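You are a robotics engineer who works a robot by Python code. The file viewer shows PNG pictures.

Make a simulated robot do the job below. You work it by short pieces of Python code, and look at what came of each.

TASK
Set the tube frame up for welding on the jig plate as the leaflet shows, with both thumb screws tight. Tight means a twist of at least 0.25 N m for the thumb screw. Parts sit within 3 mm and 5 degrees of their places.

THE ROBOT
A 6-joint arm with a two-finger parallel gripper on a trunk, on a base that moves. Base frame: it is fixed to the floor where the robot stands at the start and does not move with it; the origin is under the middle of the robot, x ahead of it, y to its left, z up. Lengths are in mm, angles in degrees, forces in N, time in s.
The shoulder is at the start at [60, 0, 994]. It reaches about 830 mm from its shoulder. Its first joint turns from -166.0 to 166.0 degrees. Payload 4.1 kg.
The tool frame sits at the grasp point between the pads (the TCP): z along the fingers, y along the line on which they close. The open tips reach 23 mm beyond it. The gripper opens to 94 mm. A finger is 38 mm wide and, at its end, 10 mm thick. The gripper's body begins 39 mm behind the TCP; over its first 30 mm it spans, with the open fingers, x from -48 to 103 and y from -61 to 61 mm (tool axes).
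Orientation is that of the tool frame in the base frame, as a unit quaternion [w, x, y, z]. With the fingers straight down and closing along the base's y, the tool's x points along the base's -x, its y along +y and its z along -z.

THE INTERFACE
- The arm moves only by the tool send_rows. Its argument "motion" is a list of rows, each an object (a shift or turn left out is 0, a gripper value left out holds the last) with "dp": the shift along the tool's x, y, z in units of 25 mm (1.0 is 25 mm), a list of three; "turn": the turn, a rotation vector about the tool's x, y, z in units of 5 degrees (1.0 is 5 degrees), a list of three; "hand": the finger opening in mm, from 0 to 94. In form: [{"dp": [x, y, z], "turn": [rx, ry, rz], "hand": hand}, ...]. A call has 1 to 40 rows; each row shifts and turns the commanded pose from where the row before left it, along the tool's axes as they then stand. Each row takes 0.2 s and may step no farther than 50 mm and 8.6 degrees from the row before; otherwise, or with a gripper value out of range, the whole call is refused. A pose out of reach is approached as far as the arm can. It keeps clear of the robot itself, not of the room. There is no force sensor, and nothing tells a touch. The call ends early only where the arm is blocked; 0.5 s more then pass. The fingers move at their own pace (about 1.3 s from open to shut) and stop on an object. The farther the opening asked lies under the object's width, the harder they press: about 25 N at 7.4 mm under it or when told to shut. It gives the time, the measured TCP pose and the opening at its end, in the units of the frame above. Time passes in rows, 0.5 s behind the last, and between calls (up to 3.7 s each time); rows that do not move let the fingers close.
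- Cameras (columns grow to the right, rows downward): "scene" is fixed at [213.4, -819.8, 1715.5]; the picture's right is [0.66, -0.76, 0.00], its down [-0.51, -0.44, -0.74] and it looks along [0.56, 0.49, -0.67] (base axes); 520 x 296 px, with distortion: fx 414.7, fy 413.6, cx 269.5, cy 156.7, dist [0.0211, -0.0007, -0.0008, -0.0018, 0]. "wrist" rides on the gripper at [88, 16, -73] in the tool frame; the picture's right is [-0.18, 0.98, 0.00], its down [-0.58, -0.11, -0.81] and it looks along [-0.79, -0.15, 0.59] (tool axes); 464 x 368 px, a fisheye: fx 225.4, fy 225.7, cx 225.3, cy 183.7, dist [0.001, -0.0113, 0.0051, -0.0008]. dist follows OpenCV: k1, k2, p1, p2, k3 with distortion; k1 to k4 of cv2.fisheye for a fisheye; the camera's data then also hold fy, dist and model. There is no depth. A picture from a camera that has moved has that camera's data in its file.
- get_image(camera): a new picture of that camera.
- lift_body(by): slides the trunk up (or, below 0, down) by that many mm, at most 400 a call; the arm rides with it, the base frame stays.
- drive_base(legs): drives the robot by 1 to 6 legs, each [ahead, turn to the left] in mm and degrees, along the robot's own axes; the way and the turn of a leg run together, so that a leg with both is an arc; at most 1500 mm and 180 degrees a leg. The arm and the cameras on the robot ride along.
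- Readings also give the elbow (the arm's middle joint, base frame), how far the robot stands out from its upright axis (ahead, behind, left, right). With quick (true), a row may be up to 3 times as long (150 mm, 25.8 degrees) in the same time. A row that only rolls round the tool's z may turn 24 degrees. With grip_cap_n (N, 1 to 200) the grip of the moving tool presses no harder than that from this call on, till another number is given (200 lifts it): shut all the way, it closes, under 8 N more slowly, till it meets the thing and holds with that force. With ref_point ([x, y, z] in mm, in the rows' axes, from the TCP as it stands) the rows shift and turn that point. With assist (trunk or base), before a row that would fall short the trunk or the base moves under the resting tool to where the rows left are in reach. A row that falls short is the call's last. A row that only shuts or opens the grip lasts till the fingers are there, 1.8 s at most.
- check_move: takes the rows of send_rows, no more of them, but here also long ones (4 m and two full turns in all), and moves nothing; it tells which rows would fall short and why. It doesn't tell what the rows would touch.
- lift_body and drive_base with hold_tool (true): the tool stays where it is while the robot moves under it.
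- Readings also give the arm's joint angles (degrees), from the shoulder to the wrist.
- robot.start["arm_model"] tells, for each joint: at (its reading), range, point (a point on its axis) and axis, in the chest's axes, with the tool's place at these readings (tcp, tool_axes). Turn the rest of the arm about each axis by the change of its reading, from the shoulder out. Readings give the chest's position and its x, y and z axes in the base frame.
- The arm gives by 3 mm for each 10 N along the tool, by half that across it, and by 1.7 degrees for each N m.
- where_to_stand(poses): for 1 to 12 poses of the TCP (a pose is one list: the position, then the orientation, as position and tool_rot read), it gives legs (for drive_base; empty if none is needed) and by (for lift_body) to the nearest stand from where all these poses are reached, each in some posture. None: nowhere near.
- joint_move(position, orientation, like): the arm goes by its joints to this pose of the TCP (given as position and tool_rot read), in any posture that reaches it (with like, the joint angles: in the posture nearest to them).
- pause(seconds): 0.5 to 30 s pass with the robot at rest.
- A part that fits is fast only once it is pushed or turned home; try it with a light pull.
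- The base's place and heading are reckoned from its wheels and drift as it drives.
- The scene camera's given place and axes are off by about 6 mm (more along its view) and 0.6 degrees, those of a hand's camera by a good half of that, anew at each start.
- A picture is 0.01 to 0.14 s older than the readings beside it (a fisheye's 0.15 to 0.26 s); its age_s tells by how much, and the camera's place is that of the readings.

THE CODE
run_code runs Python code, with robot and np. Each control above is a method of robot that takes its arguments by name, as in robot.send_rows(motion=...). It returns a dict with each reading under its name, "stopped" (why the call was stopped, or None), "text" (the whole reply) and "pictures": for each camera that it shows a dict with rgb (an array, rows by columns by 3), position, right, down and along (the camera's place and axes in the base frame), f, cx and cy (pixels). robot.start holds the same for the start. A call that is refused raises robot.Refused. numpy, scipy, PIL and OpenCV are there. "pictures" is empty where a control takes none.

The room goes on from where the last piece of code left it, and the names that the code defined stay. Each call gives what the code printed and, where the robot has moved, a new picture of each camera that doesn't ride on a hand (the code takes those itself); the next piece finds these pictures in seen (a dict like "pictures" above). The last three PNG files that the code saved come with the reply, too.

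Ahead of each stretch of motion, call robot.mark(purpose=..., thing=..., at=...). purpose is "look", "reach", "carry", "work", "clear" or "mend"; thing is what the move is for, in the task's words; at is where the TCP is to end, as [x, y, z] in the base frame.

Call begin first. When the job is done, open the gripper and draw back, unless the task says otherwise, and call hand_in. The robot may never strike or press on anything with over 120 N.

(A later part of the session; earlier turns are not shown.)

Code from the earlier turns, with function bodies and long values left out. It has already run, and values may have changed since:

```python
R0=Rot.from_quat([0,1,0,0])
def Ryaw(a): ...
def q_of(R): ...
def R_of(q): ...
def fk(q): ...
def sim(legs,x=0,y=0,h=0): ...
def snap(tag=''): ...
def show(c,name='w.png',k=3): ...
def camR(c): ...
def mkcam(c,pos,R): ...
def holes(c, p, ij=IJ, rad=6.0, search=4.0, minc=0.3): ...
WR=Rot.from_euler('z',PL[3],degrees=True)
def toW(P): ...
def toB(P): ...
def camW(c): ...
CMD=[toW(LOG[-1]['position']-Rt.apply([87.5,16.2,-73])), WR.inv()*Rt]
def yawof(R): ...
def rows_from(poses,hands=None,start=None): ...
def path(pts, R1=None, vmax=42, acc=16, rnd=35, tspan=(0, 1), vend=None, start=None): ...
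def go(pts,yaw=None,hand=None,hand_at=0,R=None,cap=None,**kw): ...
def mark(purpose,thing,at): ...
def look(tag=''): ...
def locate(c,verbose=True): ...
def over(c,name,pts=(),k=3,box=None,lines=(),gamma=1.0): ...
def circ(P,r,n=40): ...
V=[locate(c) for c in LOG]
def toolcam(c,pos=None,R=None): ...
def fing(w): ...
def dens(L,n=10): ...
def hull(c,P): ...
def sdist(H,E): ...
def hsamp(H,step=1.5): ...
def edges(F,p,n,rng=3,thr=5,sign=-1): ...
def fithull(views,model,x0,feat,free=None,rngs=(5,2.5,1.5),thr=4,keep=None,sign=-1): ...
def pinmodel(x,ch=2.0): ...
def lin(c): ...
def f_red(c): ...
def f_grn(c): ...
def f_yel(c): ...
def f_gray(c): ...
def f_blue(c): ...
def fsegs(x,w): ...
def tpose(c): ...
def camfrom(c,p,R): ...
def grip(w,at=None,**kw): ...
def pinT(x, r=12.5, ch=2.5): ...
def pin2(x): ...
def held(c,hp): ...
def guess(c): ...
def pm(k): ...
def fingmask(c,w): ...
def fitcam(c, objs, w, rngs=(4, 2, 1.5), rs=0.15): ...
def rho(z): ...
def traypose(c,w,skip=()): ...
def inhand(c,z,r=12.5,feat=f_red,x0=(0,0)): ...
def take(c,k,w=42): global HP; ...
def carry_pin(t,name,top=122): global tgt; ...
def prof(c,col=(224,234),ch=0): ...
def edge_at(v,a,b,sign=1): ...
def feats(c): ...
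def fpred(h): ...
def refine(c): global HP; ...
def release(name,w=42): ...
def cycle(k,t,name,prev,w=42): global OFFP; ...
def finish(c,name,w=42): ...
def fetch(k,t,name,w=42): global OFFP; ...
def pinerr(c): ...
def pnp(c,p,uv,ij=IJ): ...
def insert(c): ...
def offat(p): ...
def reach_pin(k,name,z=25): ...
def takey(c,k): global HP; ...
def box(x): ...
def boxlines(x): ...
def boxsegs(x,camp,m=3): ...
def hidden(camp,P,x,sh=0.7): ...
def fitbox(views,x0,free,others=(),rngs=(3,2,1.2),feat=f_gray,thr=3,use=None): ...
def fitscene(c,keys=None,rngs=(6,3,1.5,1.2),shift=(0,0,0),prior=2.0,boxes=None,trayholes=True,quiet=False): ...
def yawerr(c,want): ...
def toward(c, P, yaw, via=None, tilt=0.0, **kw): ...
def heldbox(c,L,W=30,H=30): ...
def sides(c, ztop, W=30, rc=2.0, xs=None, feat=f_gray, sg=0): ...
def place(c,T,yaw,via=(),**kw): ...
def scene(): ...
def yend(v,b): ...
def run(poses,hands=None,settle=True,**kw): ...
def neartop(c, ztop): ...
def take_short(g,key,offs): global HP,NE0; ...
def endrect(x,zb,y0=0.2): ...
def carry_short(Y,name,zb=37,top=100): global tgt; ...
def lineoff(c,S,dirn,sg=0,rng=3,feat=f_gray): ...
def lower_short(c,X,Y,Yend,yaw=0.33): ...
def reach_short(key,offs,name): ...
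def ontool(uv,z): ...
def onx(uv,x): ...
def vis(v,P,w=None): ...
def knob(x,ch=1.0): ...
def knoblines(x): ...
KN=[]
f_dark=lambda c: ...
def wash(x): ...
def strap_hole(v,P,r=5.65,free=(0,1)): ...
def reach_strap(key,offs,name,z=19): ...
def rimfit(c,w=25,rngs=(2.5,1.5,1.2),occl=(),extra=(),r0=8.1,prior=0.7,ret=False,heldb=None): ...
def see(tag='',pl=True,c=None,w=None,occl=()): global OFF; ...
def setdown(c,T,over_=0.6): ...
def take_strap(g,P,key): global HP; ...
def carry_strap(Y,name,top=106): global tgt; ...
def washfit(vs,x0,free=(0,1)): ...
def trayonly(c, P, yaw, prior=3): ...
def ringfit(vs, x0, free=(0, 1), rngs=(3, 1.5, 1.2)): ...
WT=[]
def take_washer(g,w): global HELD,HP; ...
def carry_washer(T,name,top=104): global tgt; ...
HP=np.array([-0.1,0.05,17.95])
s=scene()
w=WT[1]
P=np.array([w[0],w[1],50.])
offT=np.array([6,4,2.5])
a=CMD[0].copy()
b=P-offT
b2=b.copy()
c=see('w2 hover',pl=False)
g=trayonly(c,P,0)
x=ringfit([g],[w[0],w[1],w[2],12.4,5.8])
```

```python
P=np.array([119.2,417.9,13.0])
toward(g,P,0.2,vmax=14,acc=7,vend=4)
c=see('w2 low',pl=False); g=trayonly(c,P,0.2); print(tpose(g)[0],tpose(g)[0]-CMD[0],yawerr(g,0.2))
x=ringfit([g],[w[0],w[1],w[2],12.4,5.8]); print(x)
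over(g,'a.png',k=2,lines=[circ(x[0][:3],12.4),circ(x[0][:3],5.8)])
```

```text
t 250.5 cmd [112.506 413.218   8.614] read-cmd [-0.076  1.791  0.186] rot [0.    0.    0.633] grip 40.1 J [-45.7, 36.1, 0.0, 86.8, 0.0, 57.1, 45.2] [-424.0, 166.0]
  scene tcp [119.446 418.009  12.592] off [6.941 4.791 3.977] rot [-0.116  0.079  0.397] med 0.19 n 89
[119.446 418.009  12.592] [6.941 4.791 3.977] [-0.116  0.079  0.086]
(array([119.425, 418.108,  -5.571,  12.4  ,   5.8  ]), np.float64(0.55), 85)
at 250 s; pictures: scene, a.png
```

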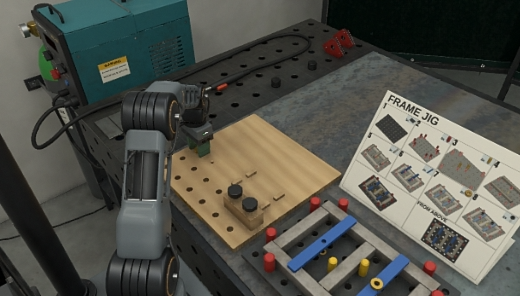

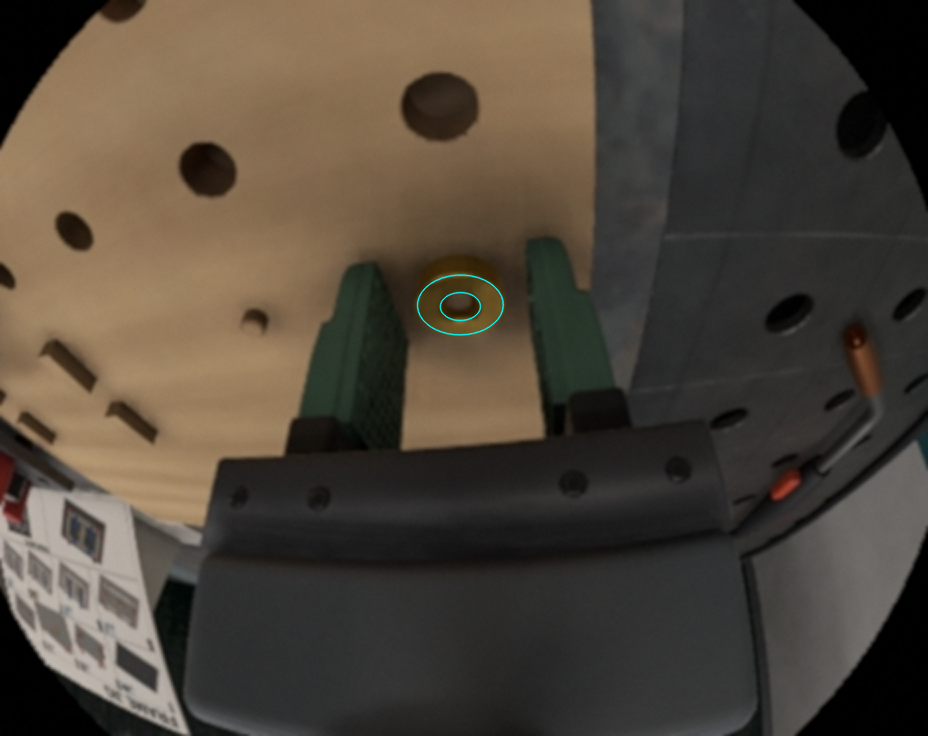

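```python
g=take_washer(g,np.array([119.4,417.9,-5.57]))
over(toolcam(g),'a.png',k=5,box=(140,90,330,290),lines=[circ(HP,12.6),circ(HP,5.8)],gamma=0.6)
```

```text
t 251.3 cmd [112.506 413.309   8.223] read-cmd [-0.189  1.785  0.678] rot [ 0.008 -0.114  0.062] grip 25.1 J [-45.8, 36.1, 0.0, 86.7, -0.1, 57.1, 45.7] [-424.0, 166.0]
  scene tcp [119.909 418.059  11.424] off [7.403 4.75  3.201] rot [-0.052  0.069  0.053] med 0.11 n 85
[ 0.488  0.056 17.125] (array([ 0.506,  0.455, 17.125, 12.6  ,  5.8  ]), np.float64(0.71), 75) 25.1
at 251 s; pictures: scene, a.png
```

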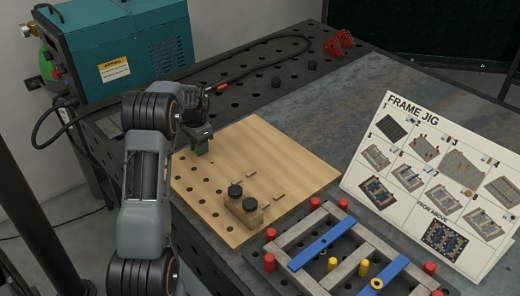

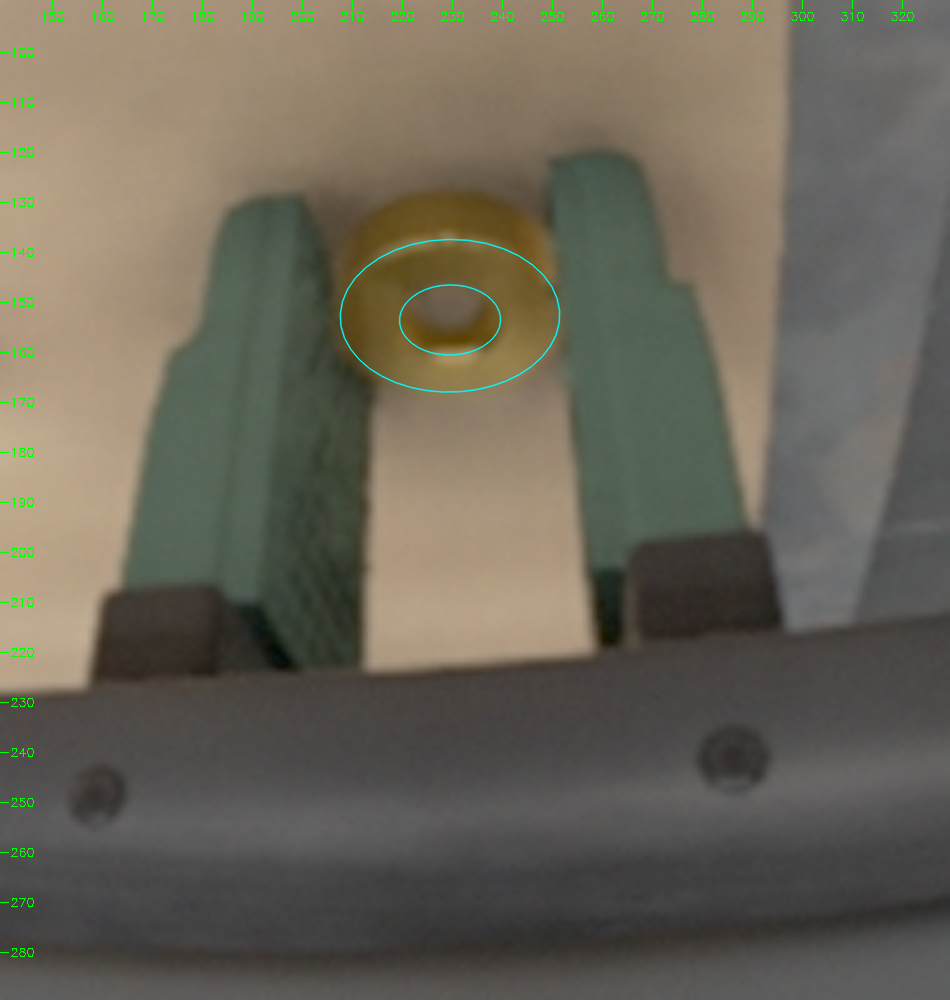

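```python
c=carry_washer((125,-99.4),'second washer')
print(tpose(c)[0], strap_hole(c,(125,-99,40),r=5.75))
print('first washer',ringfit([c],[124.5,-250.9,48,12.6,5.8]))
h=held(c,HP)
over(c,'a.png',k=5,box=(140,70,330,270),lines=[circ(h,12.6),circ(h,5.8),circ((125,-99,40),5.75)],gamma=0.7)
show(c,'b.png',2)
```

```text
t 255.5 cmd [ 118.385 -100.702   79.125] read-cmd [ 0.665  3.648 -0.524] rot [-0.13   0.22   0.408] grip 24.7 J [21.1, 10.9, 0.0, 111.8, -0.2, 57.5, -21.6] [-424.0, 166.0]
second washer hover  rim tcp [126.094 -98.814  82.122] off [7.709 1.888 2.997] rot [0.122 0.262 0.571] bias 0.27 med 0.16 n 200
[ 0.526  0.717 17.   ] (array([ 0.443, -0.279, 17.125, 12.6  ,  5.8  ]), np.float64(0.52), 96)
[126.094 -98.814  82.122] (array([124.829, -99.328,   5.75 ,  40.   ]), 0.19, 26)
first washer (array([ 124.113, -252.375,   48.   ,   12.6  ,    5.8  ]), np.float64(0.11), 96)
at 256 s; pictures: scene, a.png, b.png
```

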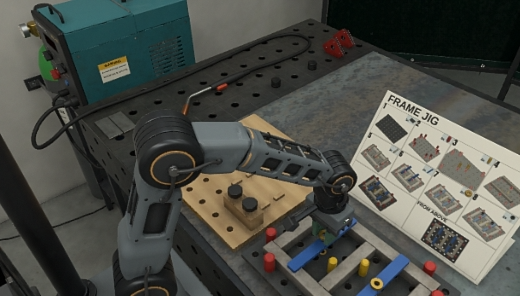

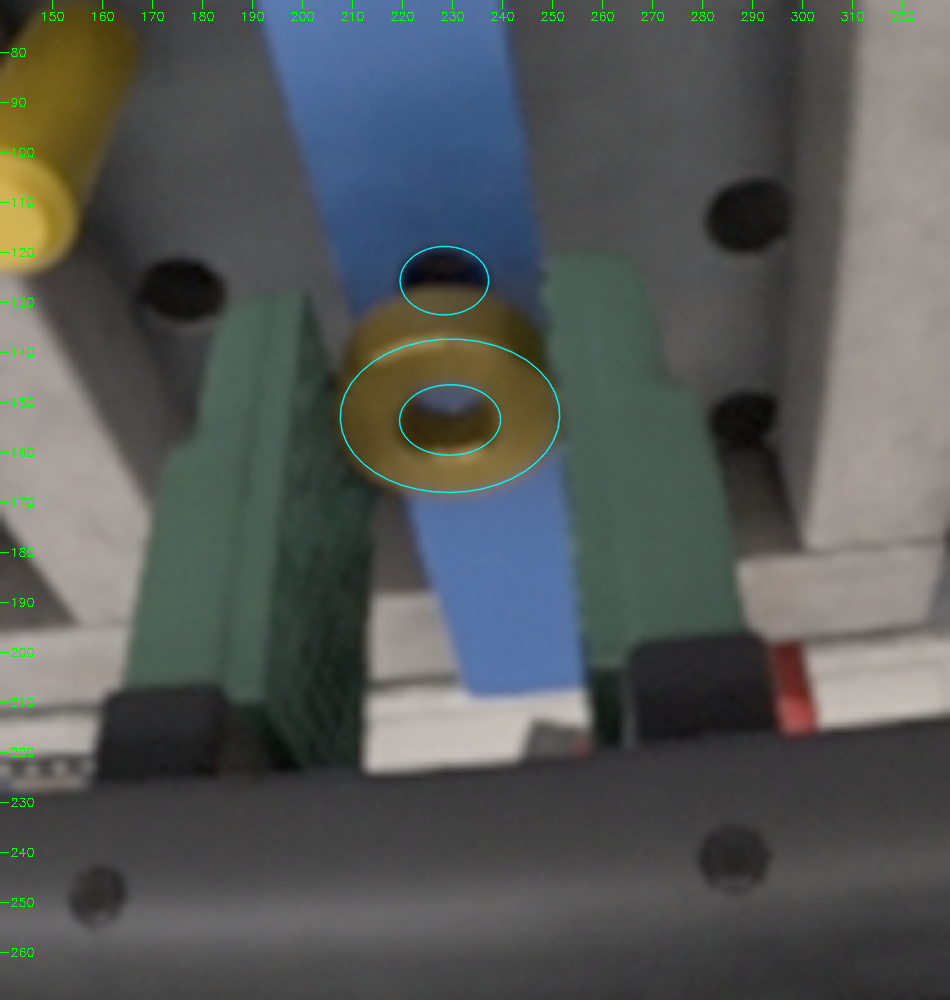

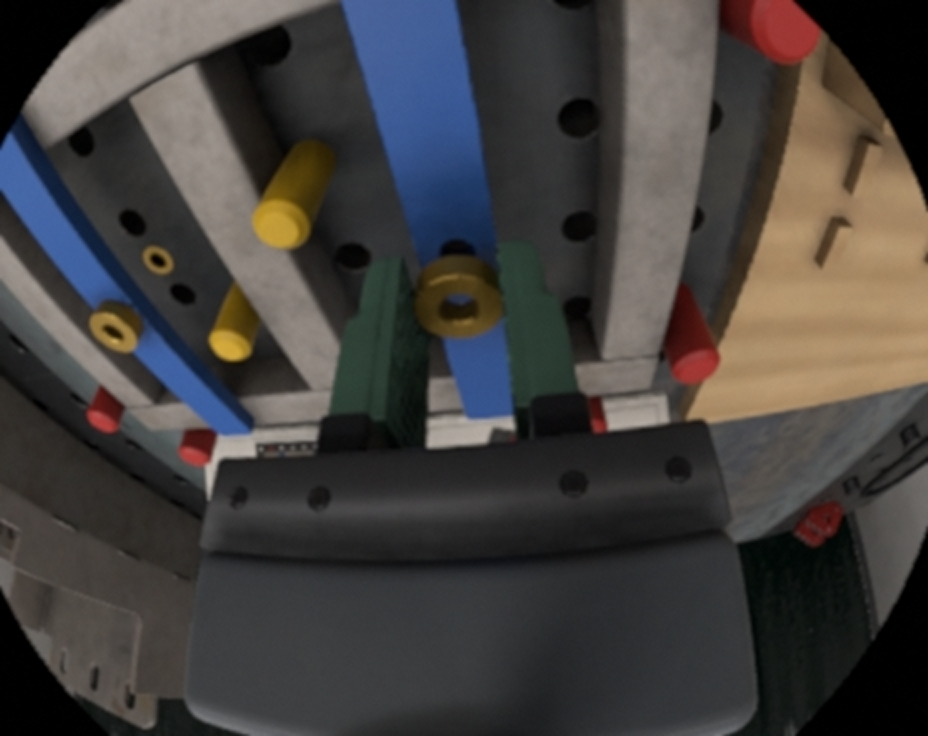

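```python
c2h=c
print([ (i,np.round(tpose(v)[0],1)) for i,v in list(enumerate(V))[-4:]])
print(ringfit([V[-2],V[-1]],[124.3,-251,48.5,12.6,5.8],free=(0,1,2)))
print(ringfit([V[-2],V[-1]],[124.3,-251,48.5,12.6,5.8],free=(0,1,2,3,4)))
x=ringfit([V[-2],V[-1]],[124.3,-251,48.5,12.6,5.8],free=(0,1,2,3,4))[0]
over(c,'a.png',k=10,box=(20,110,110,200),lines=[circ(x[:3],x[3]),circ(x[:3],x[4]),circ((125,-250,0.4),5.25),circ((x[0],x[1],40),x[3])],gamma=0.8)
over(c,'b.png',k=10,box=(185,110,275,200),gamma=0.6)
over(V[-3],'c.png',k=10,box=(185,110,275,200),gamma=0.6)
```

```text
[(77, array([ 123.4, -249.9,   66.3])), (78, array([ 123.7, -250.2,   66.5])), (79, array([ 124.6, -250.9,   64.9])), (80, array([126.1, -98.8,  82.1]))]
(array([ 123.257, -250.686,   49.153,   12.6  ,    5.8  ]), np.float64(0.23), 192)
(array([ 123.309, -250.716,   49.125,   12.71 ,    5.808]), np.float64(0.23), 192)
at 256 s; pictures: a.png, b.png, c.png
```

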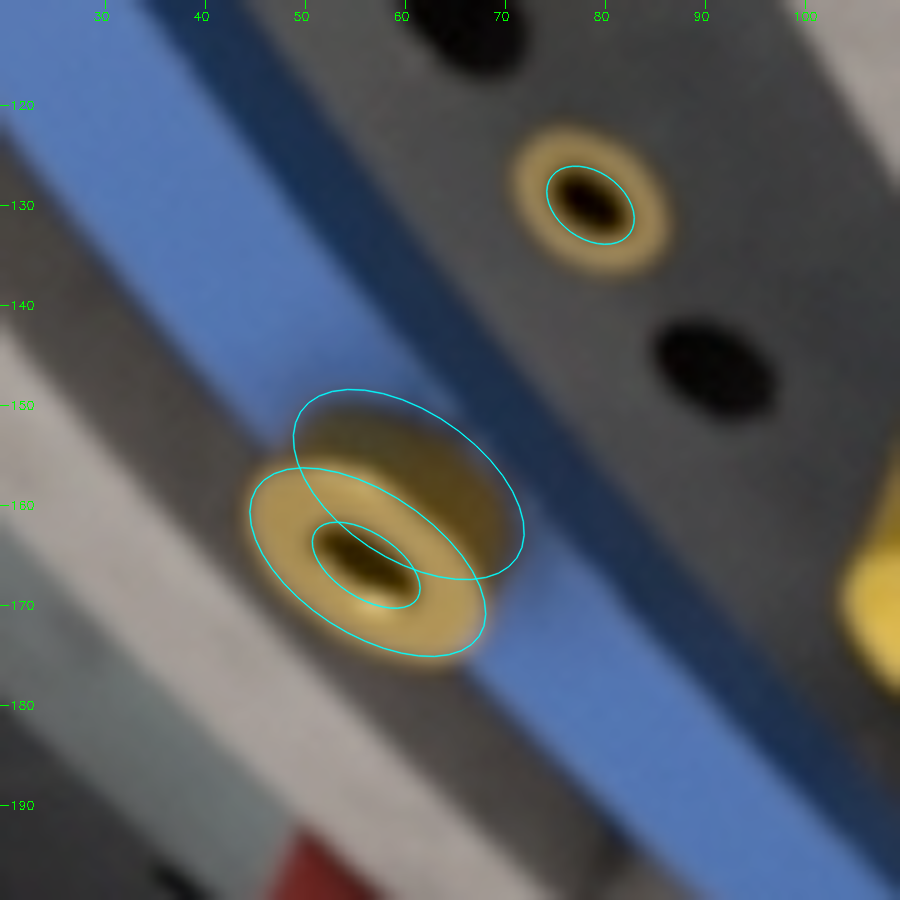

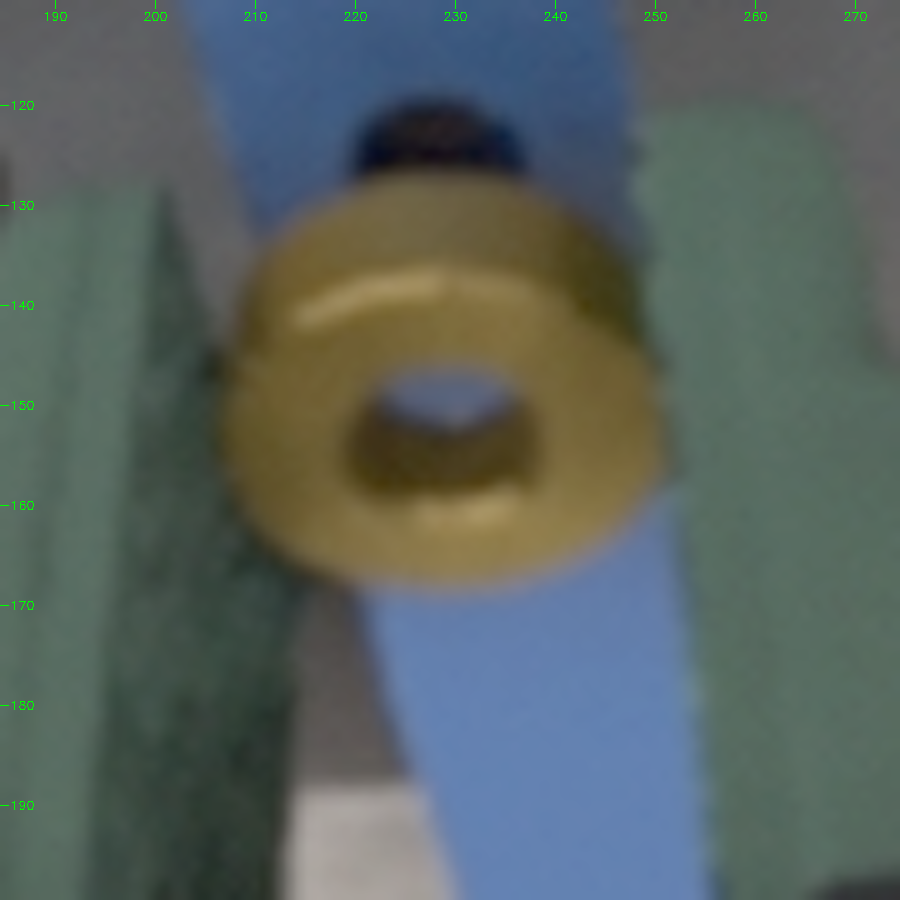

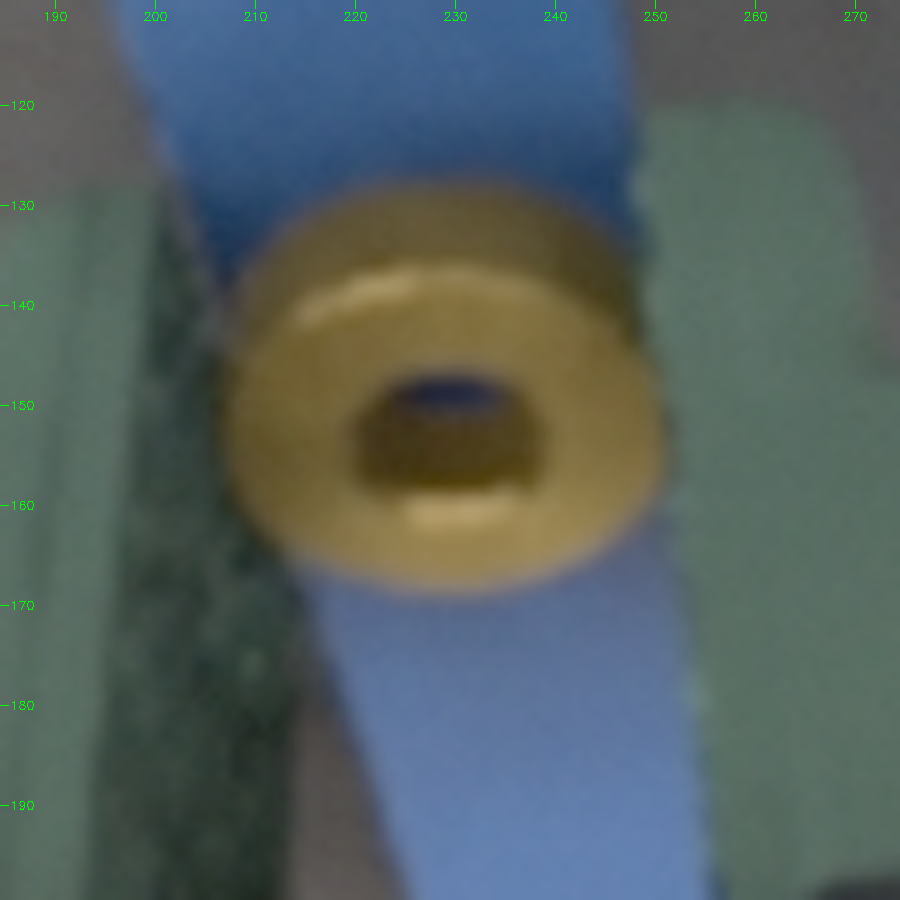

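```python
HP=np.array([0.45,-0.1,17.1])
place(c,(125.0,-99.5,51.5),0.3,vmax=8,acc=5,vend=4)
c=see('w2 low'); print(held(c,HP), tpose(c)[0], yawerr(c,0.3))
print(ringfit([toolcam(c)],[HP[0],0,HP[2],12.6,5.8]))
print('first washer',ringfit([V[79],c],[124.5,-250.9,48,12.6,5.8],free=(0,1,2)))
h=held(c,HP)
over(c,'a.png',k=5,box=(140,90,330,290),lines=[circ(h,12.6),circ(h,5.8)],gamma=0.7)
```

```text
t 256.7 cmd [ 117.741 -101.285   65.603] read-cmd [ 1.123  1.983 -0.802] rot [-0.016  0.229  0.336] grip 24.7 J [21.3, 12.0, 0.0, 112.9, -0.1, 55.3, -21.3] [-424.0, 166.0]
w2 low  rim tcp [125.822 -99.511  67.902] off [8.081 1.774 2.299] rot [0.087 0.184 0.34 ] bias 0.28 med 0.16 n 190
[125.317 -99.586  50.803] [125.822 -99.511  67.902] [ 0.086  0.184 -0.231]
(array([ 0.517, -0.27 , 17.1  , 12.6  ,  5.8  ]), np.float64(0.45), 96)
first washer (array([ 123.408, -250.722,   49.013,   12.6  ,    5.8  ]), np.float64(0.26), 192)
at 257 s; pictures: scene, a.png
```

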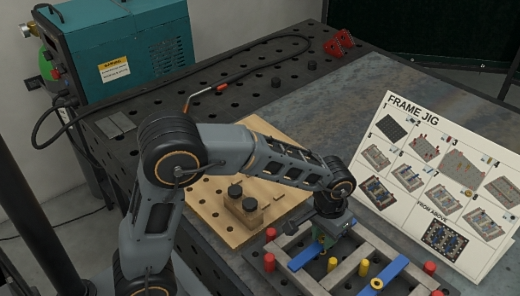

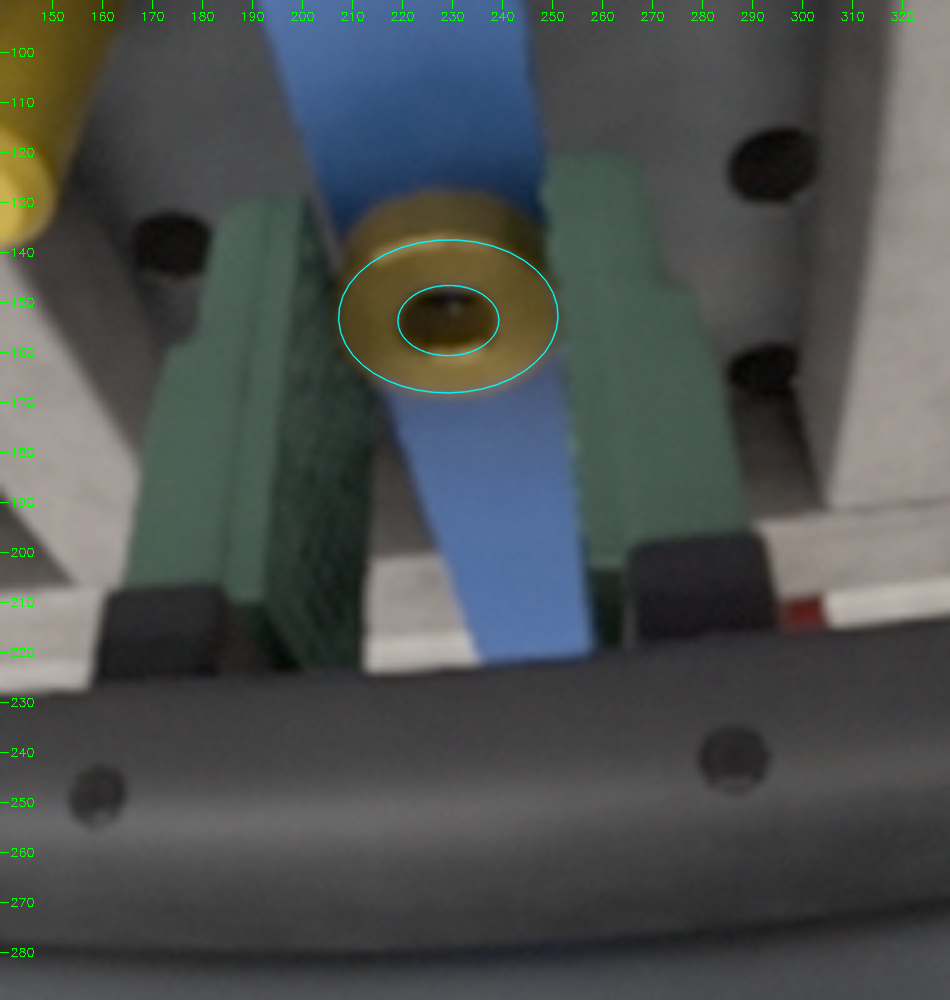

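```python
c=setdown(c,(125.2,-99.5,49),over_=0.5)
print(ringfit([toolcam(c)],[HP[0],0,HP[2],12.6,5.8]))
h=held(c,HP)
over(c,'a.png',k=5,box=(140,90,330,290),lines=[circ(h,12.6),circ(h,5.8)],gamma=0.7)
```

```text
t 257.6 cmd [ 117.624 -101.2     63.3  ] read-cmd [ 1.89   0.879 -0.599] rot [-0.016  0.229  0.336] grip 25.1 J [21.4, 12.2, 0.0, 113.1, -0.1, 54.9, -21.5] [-424.0, 166.0]
set  rim tcp [125.166 -99.166  66.173] off [7.543 2.033 2.874] rot [0.095 0.199 0.395] bias 0.19 med 0.15 n 193
[124.657 -99.239  49.075] [ 0.094  0.2   -0.206]
(array([ 0.594, -0.247, 17.1  , 12.6  ,  5.8  ]), np.float64(0.51), 96)
at 258 s; pictures: scene, a.png
```

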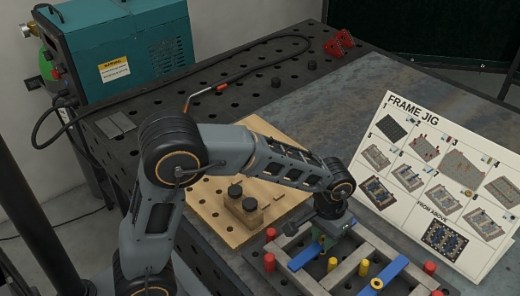

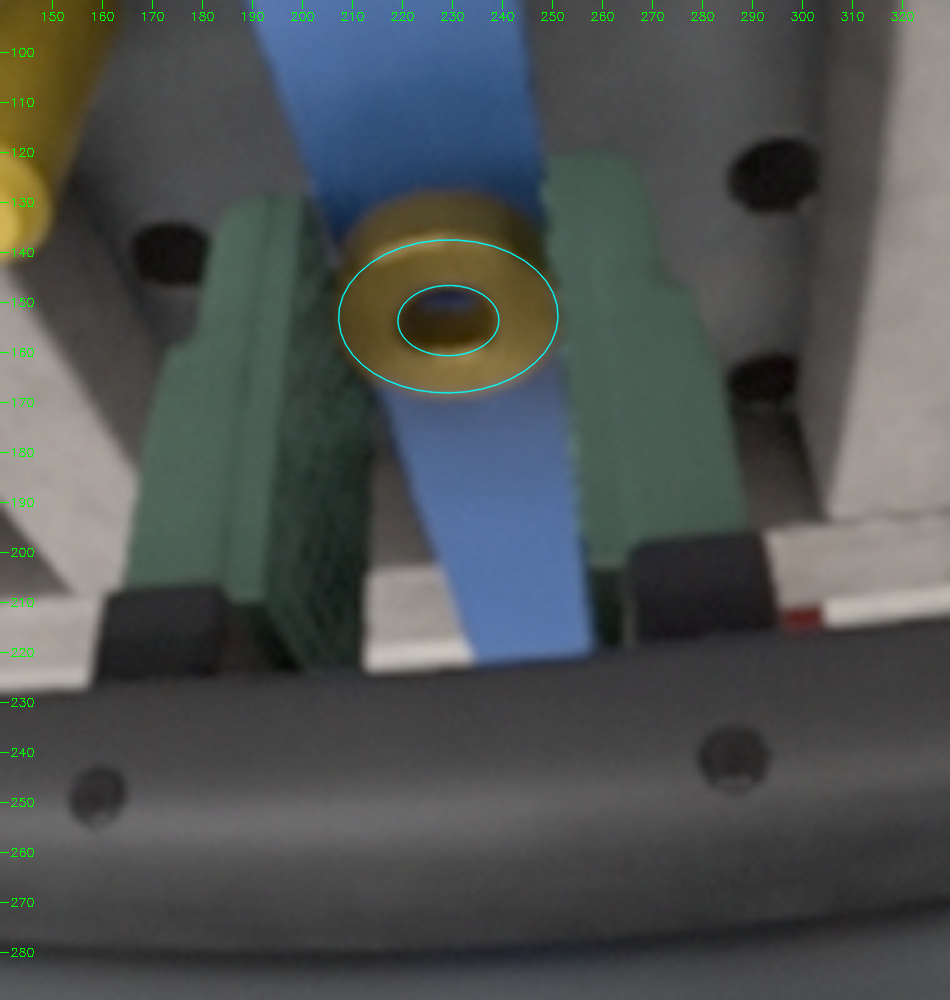

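```python
release('second washer',40); HELD=None
c=see('w2 rel'); print(ringfit([c],[124.6,-99.3,49,12.6,5.8])); W2V=c
over(c,'a.png',k=5,box=(140,90,330,290),gamma=0.7)
s=scene()
over(s,'b.png',k=12,box=(210,170,280,240),lines=knoblines(KN[0])+knoblines(KN[1]),gamma=0.7)
over(s,'c.png',k=12,box=(210,170,280,240),gamma=0.6)
```

```text
w2 rel  rim tcp [ 124.334 -100.049   65.718] off [6.71  1.15  2.419] rot [0.18  0.16  0.381] bias 0.21 med 0.16 n 167
(array([ 123.34 , -100.117,   49.   ,   12.6  ,    5.8  ]), np.float64(0.46), 96)
at 258 s; pictures: scene, a.png, b.png, c.png
```

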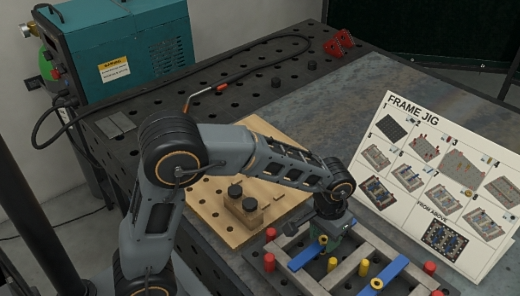

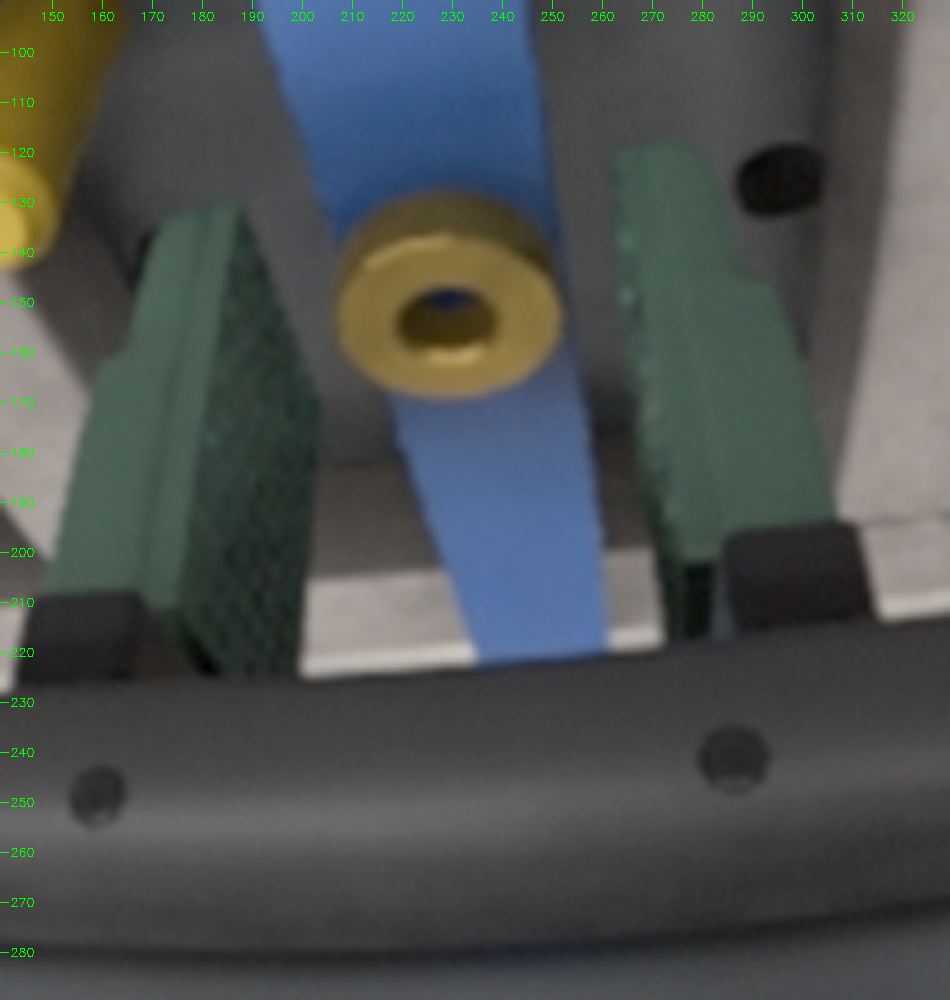

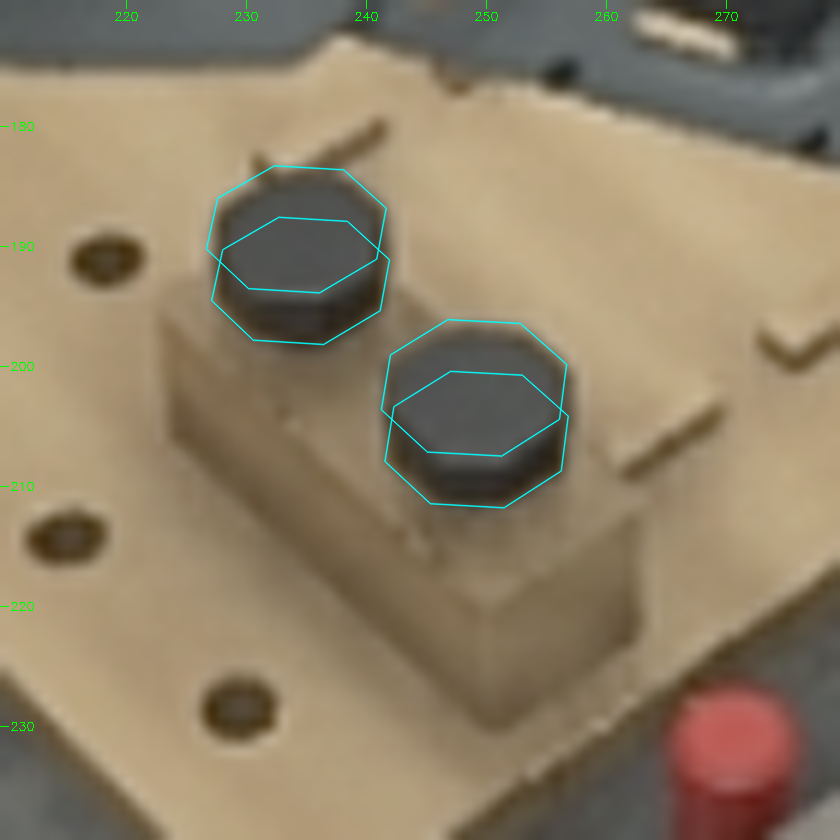

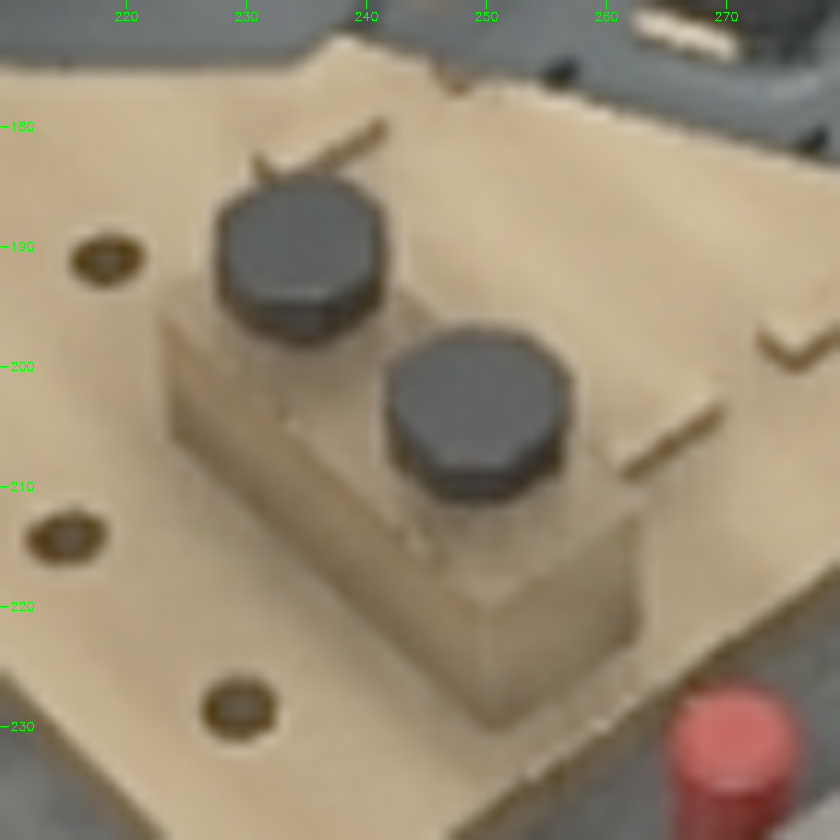

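```python
k=KN[0]; P=np.array([k[0],k[1],98.]); offK=np.array([7,3,2.5])
mark('reach','first thumb screw',(k[0],k[1],65))
a=CMD[0].copy(); a[2]=112; b=P-offK; b2=b.copy(); b2[2]=112
go([a,b2,b],yaw=90,hand=54,hand_at=0.3,vmax=34,acc=10,vend=7,rnd=28,tspan=(0.12,0.97))
c=see('s1 hover',pl=False); S1H=c
g=trayonly(c,P,90); print(tpose(g)[0],yawerr(g,90))
over(g,'a.png',k=3,lines=knoblines(KN[0])+knoblines(KN[1]),gamma=0.7)
```

```text
t 261.5 cmd [55.673 92.569 95.5  ] read-cmd [1.643 3.108 0.501] rot [0.139 0.335 0.547] grip 54.0 J [-9.1, -5.2, 0.0, 127.6, 0.1, 57.9, -81.7] [-424.0, 166.0]
  scene tcp [65.517 93.553 98.694] off [9.844 0.983 3.194] rot [0.046 0.093 0.047] med 0.13 n 45
[65.517 93.553 98.694] [0.046 0.093 0.047]
at 261 s; pictures: scene, a.png
```

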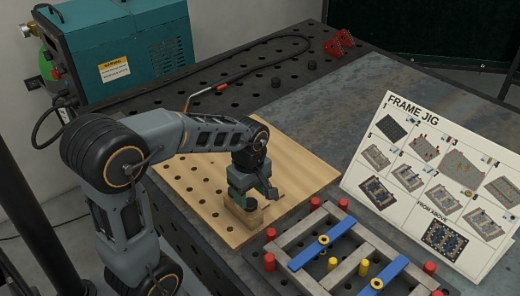

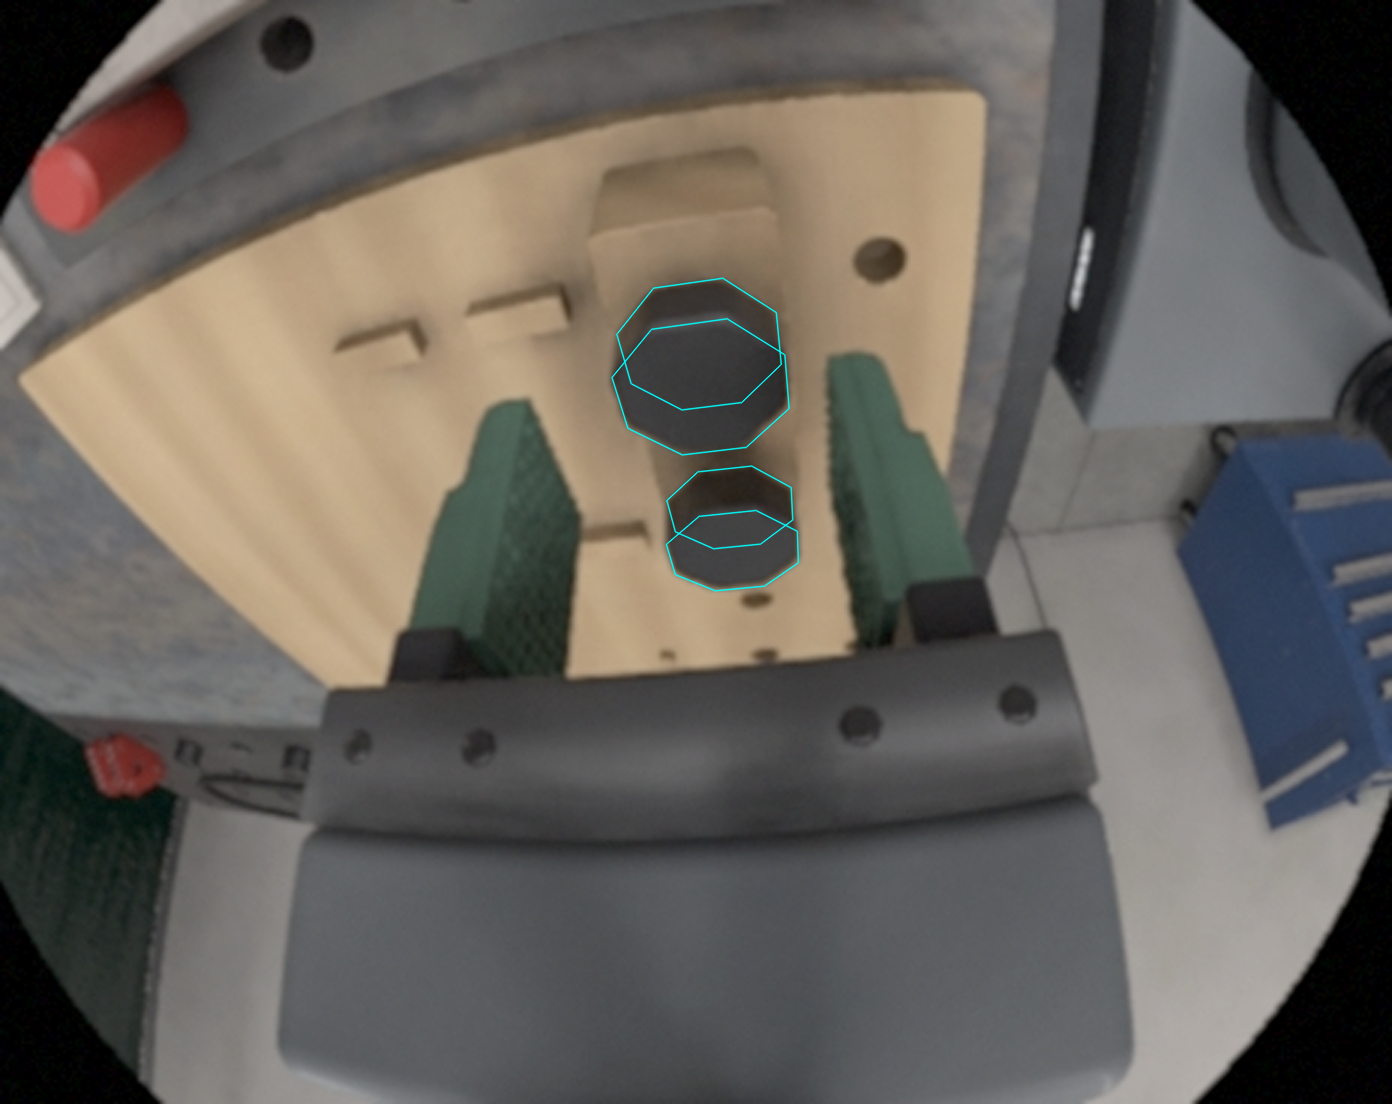

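```python
S1G=g
rows=[]
for i,v in enumerate(V):
    p,R=tpose(v); rd=toW(v['read']['position']); Rr=WR.inv()*R_of(v['read']['tool_rot'])
    yaw=np.degrees((R*R0.inv()).as_rotvec()[2])
    rows.append((i,p,rd,yaw,R))
    print(i,np.round(p,1),np.round(p-rd,1),np.round(p-v['cmd'][0],1),round(yaw,1),v['read']['t'],v['read']['grip_width'])
```

```text
0 [  15.7 -220.5  274.2] [6.6 0.  1.2] [6.  0.6 0.5] -0.1 8.4 93.8
1 [  7.4 -58.5 216.6] [ 6.3 -0.3  2.8] [5.4 1.5 1.6] -0.0 10.1 93.8
2 [ -0.2 106.1 132.4] [7.3 1.  3.3] [5.8 1.1 2.4] -0.1 11.9 43.9
3 [  6.6 111.8  24.1] [ 7.4 -0.1  2.5] [5.7 2.4 1.5] -0.1 13.6 43.9
4 [  6.7 110.3  23.7] [5.9 0.9 3. ] [5.8 2.1 1. ] -0.1 14.5 24.5
5 [  6.3 109.9  71.5] [ 4.3  1.  -0.4] [ 5.3  1.7 -1.2] -0.1 15.8 24.4
6 [  0.1 -49.4  55.3] [ 6.3 -0.4  3.1] [5.5 2.  0.9] -0.1 17.9 24.4
7 [ -0.1 -49.8  37.1] [ 6.4 -0.5  2.1] [5.  2.1 5. ] -0.1 19.5 24.4
8 [ -0.1 -50.2  39.7] [ 5.2 -0.3  1.1] [ 5.   1.7 -1.4] -0.1 20.4 24.4
9 [  0.1 -50.2  37.1] [5.6 0.3 2.2] [ 5.2  1.7 10. ] -0.1 21.4 24.4
10 [  0.5 -50.2  40.4] [6.7 0.4 0.2] [ 5.6  1.7 -0.7] -0.1 22.5 24.4
11 [  8.  172.5  23.3] [8.1 0.6 3.2] [6.7 0.9 0.9] -0.0 26.9 41.9
12 [  -0.4 -300.3   56.3] [4.7 0.1 2.7] [3.6 1.6 0.7] -0.2 31.6 24.6
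13 [   1.2 -300.2   36.4] [ 5.3 -0.4  2.5] [3.6 1.5 3.4] -0.2 33.1 24.6
14 [  50.6 -350.9   58. ] [4.6 0.6 1.4] [ 5.   0.5 -0.4] -0.2 43.3 24.5
15 [  50.6 -350.9   58. ] [4.6 0.6 1.4] [ 5.   0.5 -0.4] -0.2 43.3 24.5
16 [  49.7 -349.7   39.3] [ 4.9 -1.1  3. ] [5.4 0.8 3.2] -0.2 44.6 24.5
17 [  49.5 -349.6   35.9] [3.4 0.1 1.1] [ 5.2  0.9 -0.2] -0.2 45.5 41.4
18 [ 200.9 -351.9   58.7] [ 4.2 -0.4  3.1] [ 5.  -1.3  0.5] -0.2 56.0 24.6
19 [ 199.9 -349.7   36.7] [ 4.9 -0.9  2.3] [ 4.8 -0.9  3. ] -0.2 57.5 24.6
20 [ 199.  -349.5   33.3] [ 6.6 -1.1  1. ] [ 3.9 -0.7 -0.4] -0.2 58.3 41.8
21 [ 250.7 -301.8   63. ] [ 4.7 -2.2  7. ] [ 4.3 -1.5  4.1] -0.1 68.9 24.5
22 [ 250.7 -301.8   63. ] [ 4.7 -2.2  7. ] [ 4.3 -1.5  4.2] -0.1 68.9 24.5
23 [ 251.1 -299.7   55.3] [ 6.1 -1.5  4.3] [ 5.1 -0.9  2.6] -0.2 69.6 24.5
24 [ 250.3 -299.7   38.5] [ 5.6 -1.1  2. ] [ 5.2 -0.6  4.7] -0.2 70.9 24.5
25 [ 249.8 -299.1   32.9] [ 5.  -2.   0.3] [ 4.7 -0.  -0.9] -0.2 71.7 41.5
26 [252.2 -49.6  61.1] [ 7.  -3.3  5.4] [6.9 0.1 3.6] -0.2 81.5 24.7
27 [250.3 -50.3  52.4] [ 8.  -1.   0.7] [ 6.3 -0.2  0.4] -0.1 82.3 24.7
28 [251.  -50.2  36.8] [ 5.6 -1.7  1.4] [ 6.4 -0.4  2.5] -0.2 83.8 24.7
29 [250.7 -50.2  34.1] [ 6.8 -2.   1.1] [ 6.2 -0.4 -0.1] -0.2 84.8 41.7
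30 [201.7   0.2  61.1] [ 6.5 -1.2  3.7] [6.5 0.5 3. ] -0.1 93.2 24.6
31 [202.8  -0.6  52.4] [6.  0.4 2.8] [ 7.5 -0.1  1.2] -0.1 94.0 24.6
32 [201.6   0.2  36.1] [ 6.2 -0.3  1.9] [7.2 0.1 4.1] -0.1 95.5 24.6
33 [201.6   0.3  32.6] [ 5.8 -1.1  2.3] [7.3 0.2 0.6] -0.1 96.3 41.5
34 [52.9 -0.1 59.4] [ 6.9 -0.6  2.7] [8.  1.4 1.7] -0.1 103.9 24.8
35 [51.5 -0.  37.3] [5.9 1.4 3.5] [7.8 1.4 4.6] -0.1 105.2 24.8
36 [51.5  0.1 32.8] [ 5.9 -0.3  1.8] [7.8 1.5 0.1] -0.1 106.3 41.7
37 [ 146.  -199.6   57.6] [ 5.7 -2.   3.9] [6.4 0.8 1.5] -0.1 114.0 18.5
38 [ 148.8 -200.2   37.4] [ 5.4 -1.9  2.5] [6.5 0.6 4.1] -0.2 115.4 18.5
39 [ 148.5 -200.2   34.1] [ 4.8 -0.5  2.3] [6.2 0.6 0.8] -0.2 116.3 38.2
40 [  98.8 -148.6   58.3] [ 5.  -0.8  1.4] [ 6.5  2.3 -0.4] -0.1 124.1 18.2
41 [  98.9 -150.2   41.5] [ 5.8 -0.3  3.4] [6.4 2.  3.7] -0.2 125.5 18.2
42 [  98.7 -151.1   37.5] [ 5.  -0.9  1.7] [ 6.1  1.2 -0.3] -0.2 126.5 44.4
43 [  29.7 -175.5   86.5] [ 7.9 -1.9  0.8] [ 7.4 -0.6  1.8] 90.1 136.5 29.8
44 [  30.6 -172.5   34.4] [ 7.8 -1.6  1.5] [8.5 0.2 0.6] 90.1 138.2 29.8
45 [  27.7 -173.8   31.2] [ 7.2 -2.3  2.6] [ 9.7 -0.2  2.7] 90.3 139.3 29.8
46 [  26.1 -173.8   29.6] [ 8.  -1.4  1.7] [ 8.1 -0.2  1.1] 90.0 140.3 45.7
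47 [ 221.8 -176.3   86.1] [ 6.8 -2.1  2.8] [ 9.6 -2.3  1.6] 90.0 152.0 29.9
48 [ 220.7 -173.7   35.3] [ 7.1 -3.1  0.4] [ 9.4 -1.4  0.3] 90.4 153.6 29.9
49 [ 223.  -174.7   30.6] [ 6.3 -2.9  1.1] [ 8.2 -1.2  1.9] 90.4 154.9 29.9
50 [ 106.5 -320.9   80.1] [ 4.3 -0.7  1.1] [7.2 0.1 1.1] 0.6 165.1 29.9
51 [ 105.1 -320.9   62.6] [ 5.7 -0.8  3.1] [7.  0.3 2.6] 0.2 166.2 29.9
52 [ 105.3 -320.8   26.9] [ 4.5 -0.4  2.1] [7.2 2.  2.7] 0.1 168.3 29.9
53 [ 105.6 -321.3   27.1] [ 6.4 -0.2  2.9] [7.4 2.5 0.7] 0.5 169.1 29.9
54 [103.5 -29.8  84.5] [ 6.2 -0.3  3. ] [5.8 1.1 1.5] 0.7 180.5 29.8
55 [106.6 -28.9  65.4] [5.4 0.1 1.7] [6.6 1.9 1.8] 0.2 181.7 29.8
56 [105.6 -28.3  31.6] [7.1 0.4 2.8] [6.6 1.6 2.5] 0.2 183.7 29.8
57 [  68.4 -174.9   91.6] [ 4.  -0.6  2.9] [7.2 1.1 2.5] 0.7 194.7 29.7
58 [  67.7 -174.8   77.6] [6.5 0.2 1.8] [7.2 1.5 1.1] 0.2 195.8 29.7
59 [  67.4 -175.4   64.1] [5.6 1.2 3.2] [7.  1.3 2.5] 0.3 197.1 29.7
60 [  68.3 -174.9   29.9] [6.3 0.  2. ] [7.7 1.7 3.5] 0.7 199.2 29.7
61 [ 137.6 -249.5   71.9] [ 4.5 -0.4  2.9] [7.3 1.2 2.9] 0.5 210.6 25.7
62 [ 137.6 -249.6   72. ] [ 4.5 -0.4  3. ] [7.2 1.1 3. ] 0.5 210.6 25.7
63 [ 136.5 -250.5   53.7] [ 4.8 -1.   3.3] [7.4 0.7 2.9] 0.5 211.7 25.7
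64 [ 136.5 -249.9   53.3] [ 5.2 -0.6  2.9] [7.6 0.8 6.5] 0.5 212.6 25.7
65 [ 134.7 -250.2   53.7] [ 4.3 -0.6  3. ] [7.2 0.4 3.9] 0.4 213.7 25.7
66 [ 134.8 -250.3   52.4] [ 5.  -0.2  2.8] [7.3 0.3 2.6] 0.4 214.5 39.9
67 [ 153.7 -100.    75.7] [ 6.1 -0.5  3.1] [7.2 1.3 2.6] 0.5 225.6 25.5
68 [153.1 -98.9  59.7] [ 5.3 -0.3  4.3] [7.1 2.3 3.1] 0.5 226.6 25.5
69 [ 154.7 -100.9   54.8] [5.6 0.  2.3] [7.6 1.3 3.6] 0.4 227.4 25.5
70 [ 154.4 -101.    54.8] [ 5.4 -0.1  2.3] [7.7 0.4 3.6] 0.4 228.1 25.5
71 [ 154.4 -101.    55.2] [ 5.4 -1.   0.9] [7.7 0.2 0.7] 0.5 228.8 25.5
72 [154.7 -99.6  56.9] [ 6.6 -0.9  1.8] [8.  0.5 2.5] 0.5 229.5 25.5
73 [153.3 -99.   55. ] [ 6.5 -0.2  2.7] [6.9 1.1 3.3] 0.5 230.3 25.5
74 [153.6 -98.9  55. ] [ 6.6 -0.3  2.8] [7.2 1.2 3.3] 0.6 231.3 39.4
75 [ 127.5 -250.3   83.5] [5.  0.  2.9] [8.8 0.9 3.6] 0.4 241.3 25.1
76 [ 124.  -249.9   68. ] [ 4.7 -0.5  4.1] [8.4 1.4 2.6] 0.3 242.3 25.1
77 [ 123.4 -249.9   66.3] [ 4.9 -0.4  3.3] [7.5 1.6 3.6] 0.3 243.2 25.1
78 [ 123.7 -250.2   66.5] [ 4.7 -0.2  3.6] [6.4 1.5 3.4] 0.3 243.7 25.1
79 [ 124.6 -250.9   64.9] [ 6.2 -0.1  2.4] [7.4 0.8 1.9] 0.3 244.5 40.1
80 [126.1 -98.8  82.1] [ 7.  -1.8  3.5] [7.7 1.9 3. ] 0.6 255.5 24.7
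81 [125.8 -99.5  67.9] [ 7.  -0.2  3.1] [8.1 1.8 2.3] 0.1 256.7 24.7
82 [125.2 -99.2  66.2] [5.7 1.2 3.5] [7.5 2.  2.9] 0.1 257.6 25.1
83 [ 124.3 -100.    65.7] [4.8 0.3 3.1] [6.7 1.2 2.4] 0.1 258.4 39.9
at 261 s; pictures: none, as the robot has not moved
```

```python
AX=np.array([-1.5,0,0])
for kk in (0,1):
    x,e,Es=fithull([g],knob,KN[kk],f_dark,free=[0,1,3],rngs=(4,2,1.5)); print(x,e,len(Es[0]))
    x,e,Es=fithull([g],knob,KN[kk],f_dark,free=[0,1,2,3,4],rngs=(4,2,1.5)); print(x,e,len(Es[0]))
over(g,'a.png',k=9,box=(190,80,290,205),gamma=0.5)
```

```text
[62.822 95.13  18.391  0.442 42.348 58.438] 0.3398281804648109 117
[62.947 95.314 18.635  0.53  42.327 58.438] 0.19580076248335931 117
[ 63.123 155.599  18.216  44.033  42.22   58.284] 0.2745256312966131 93
[ 63.157 155.955  18.51   43.796  42.043  58.284] 0.1337949014718065 94
at 261 s; pictures: a.png
```

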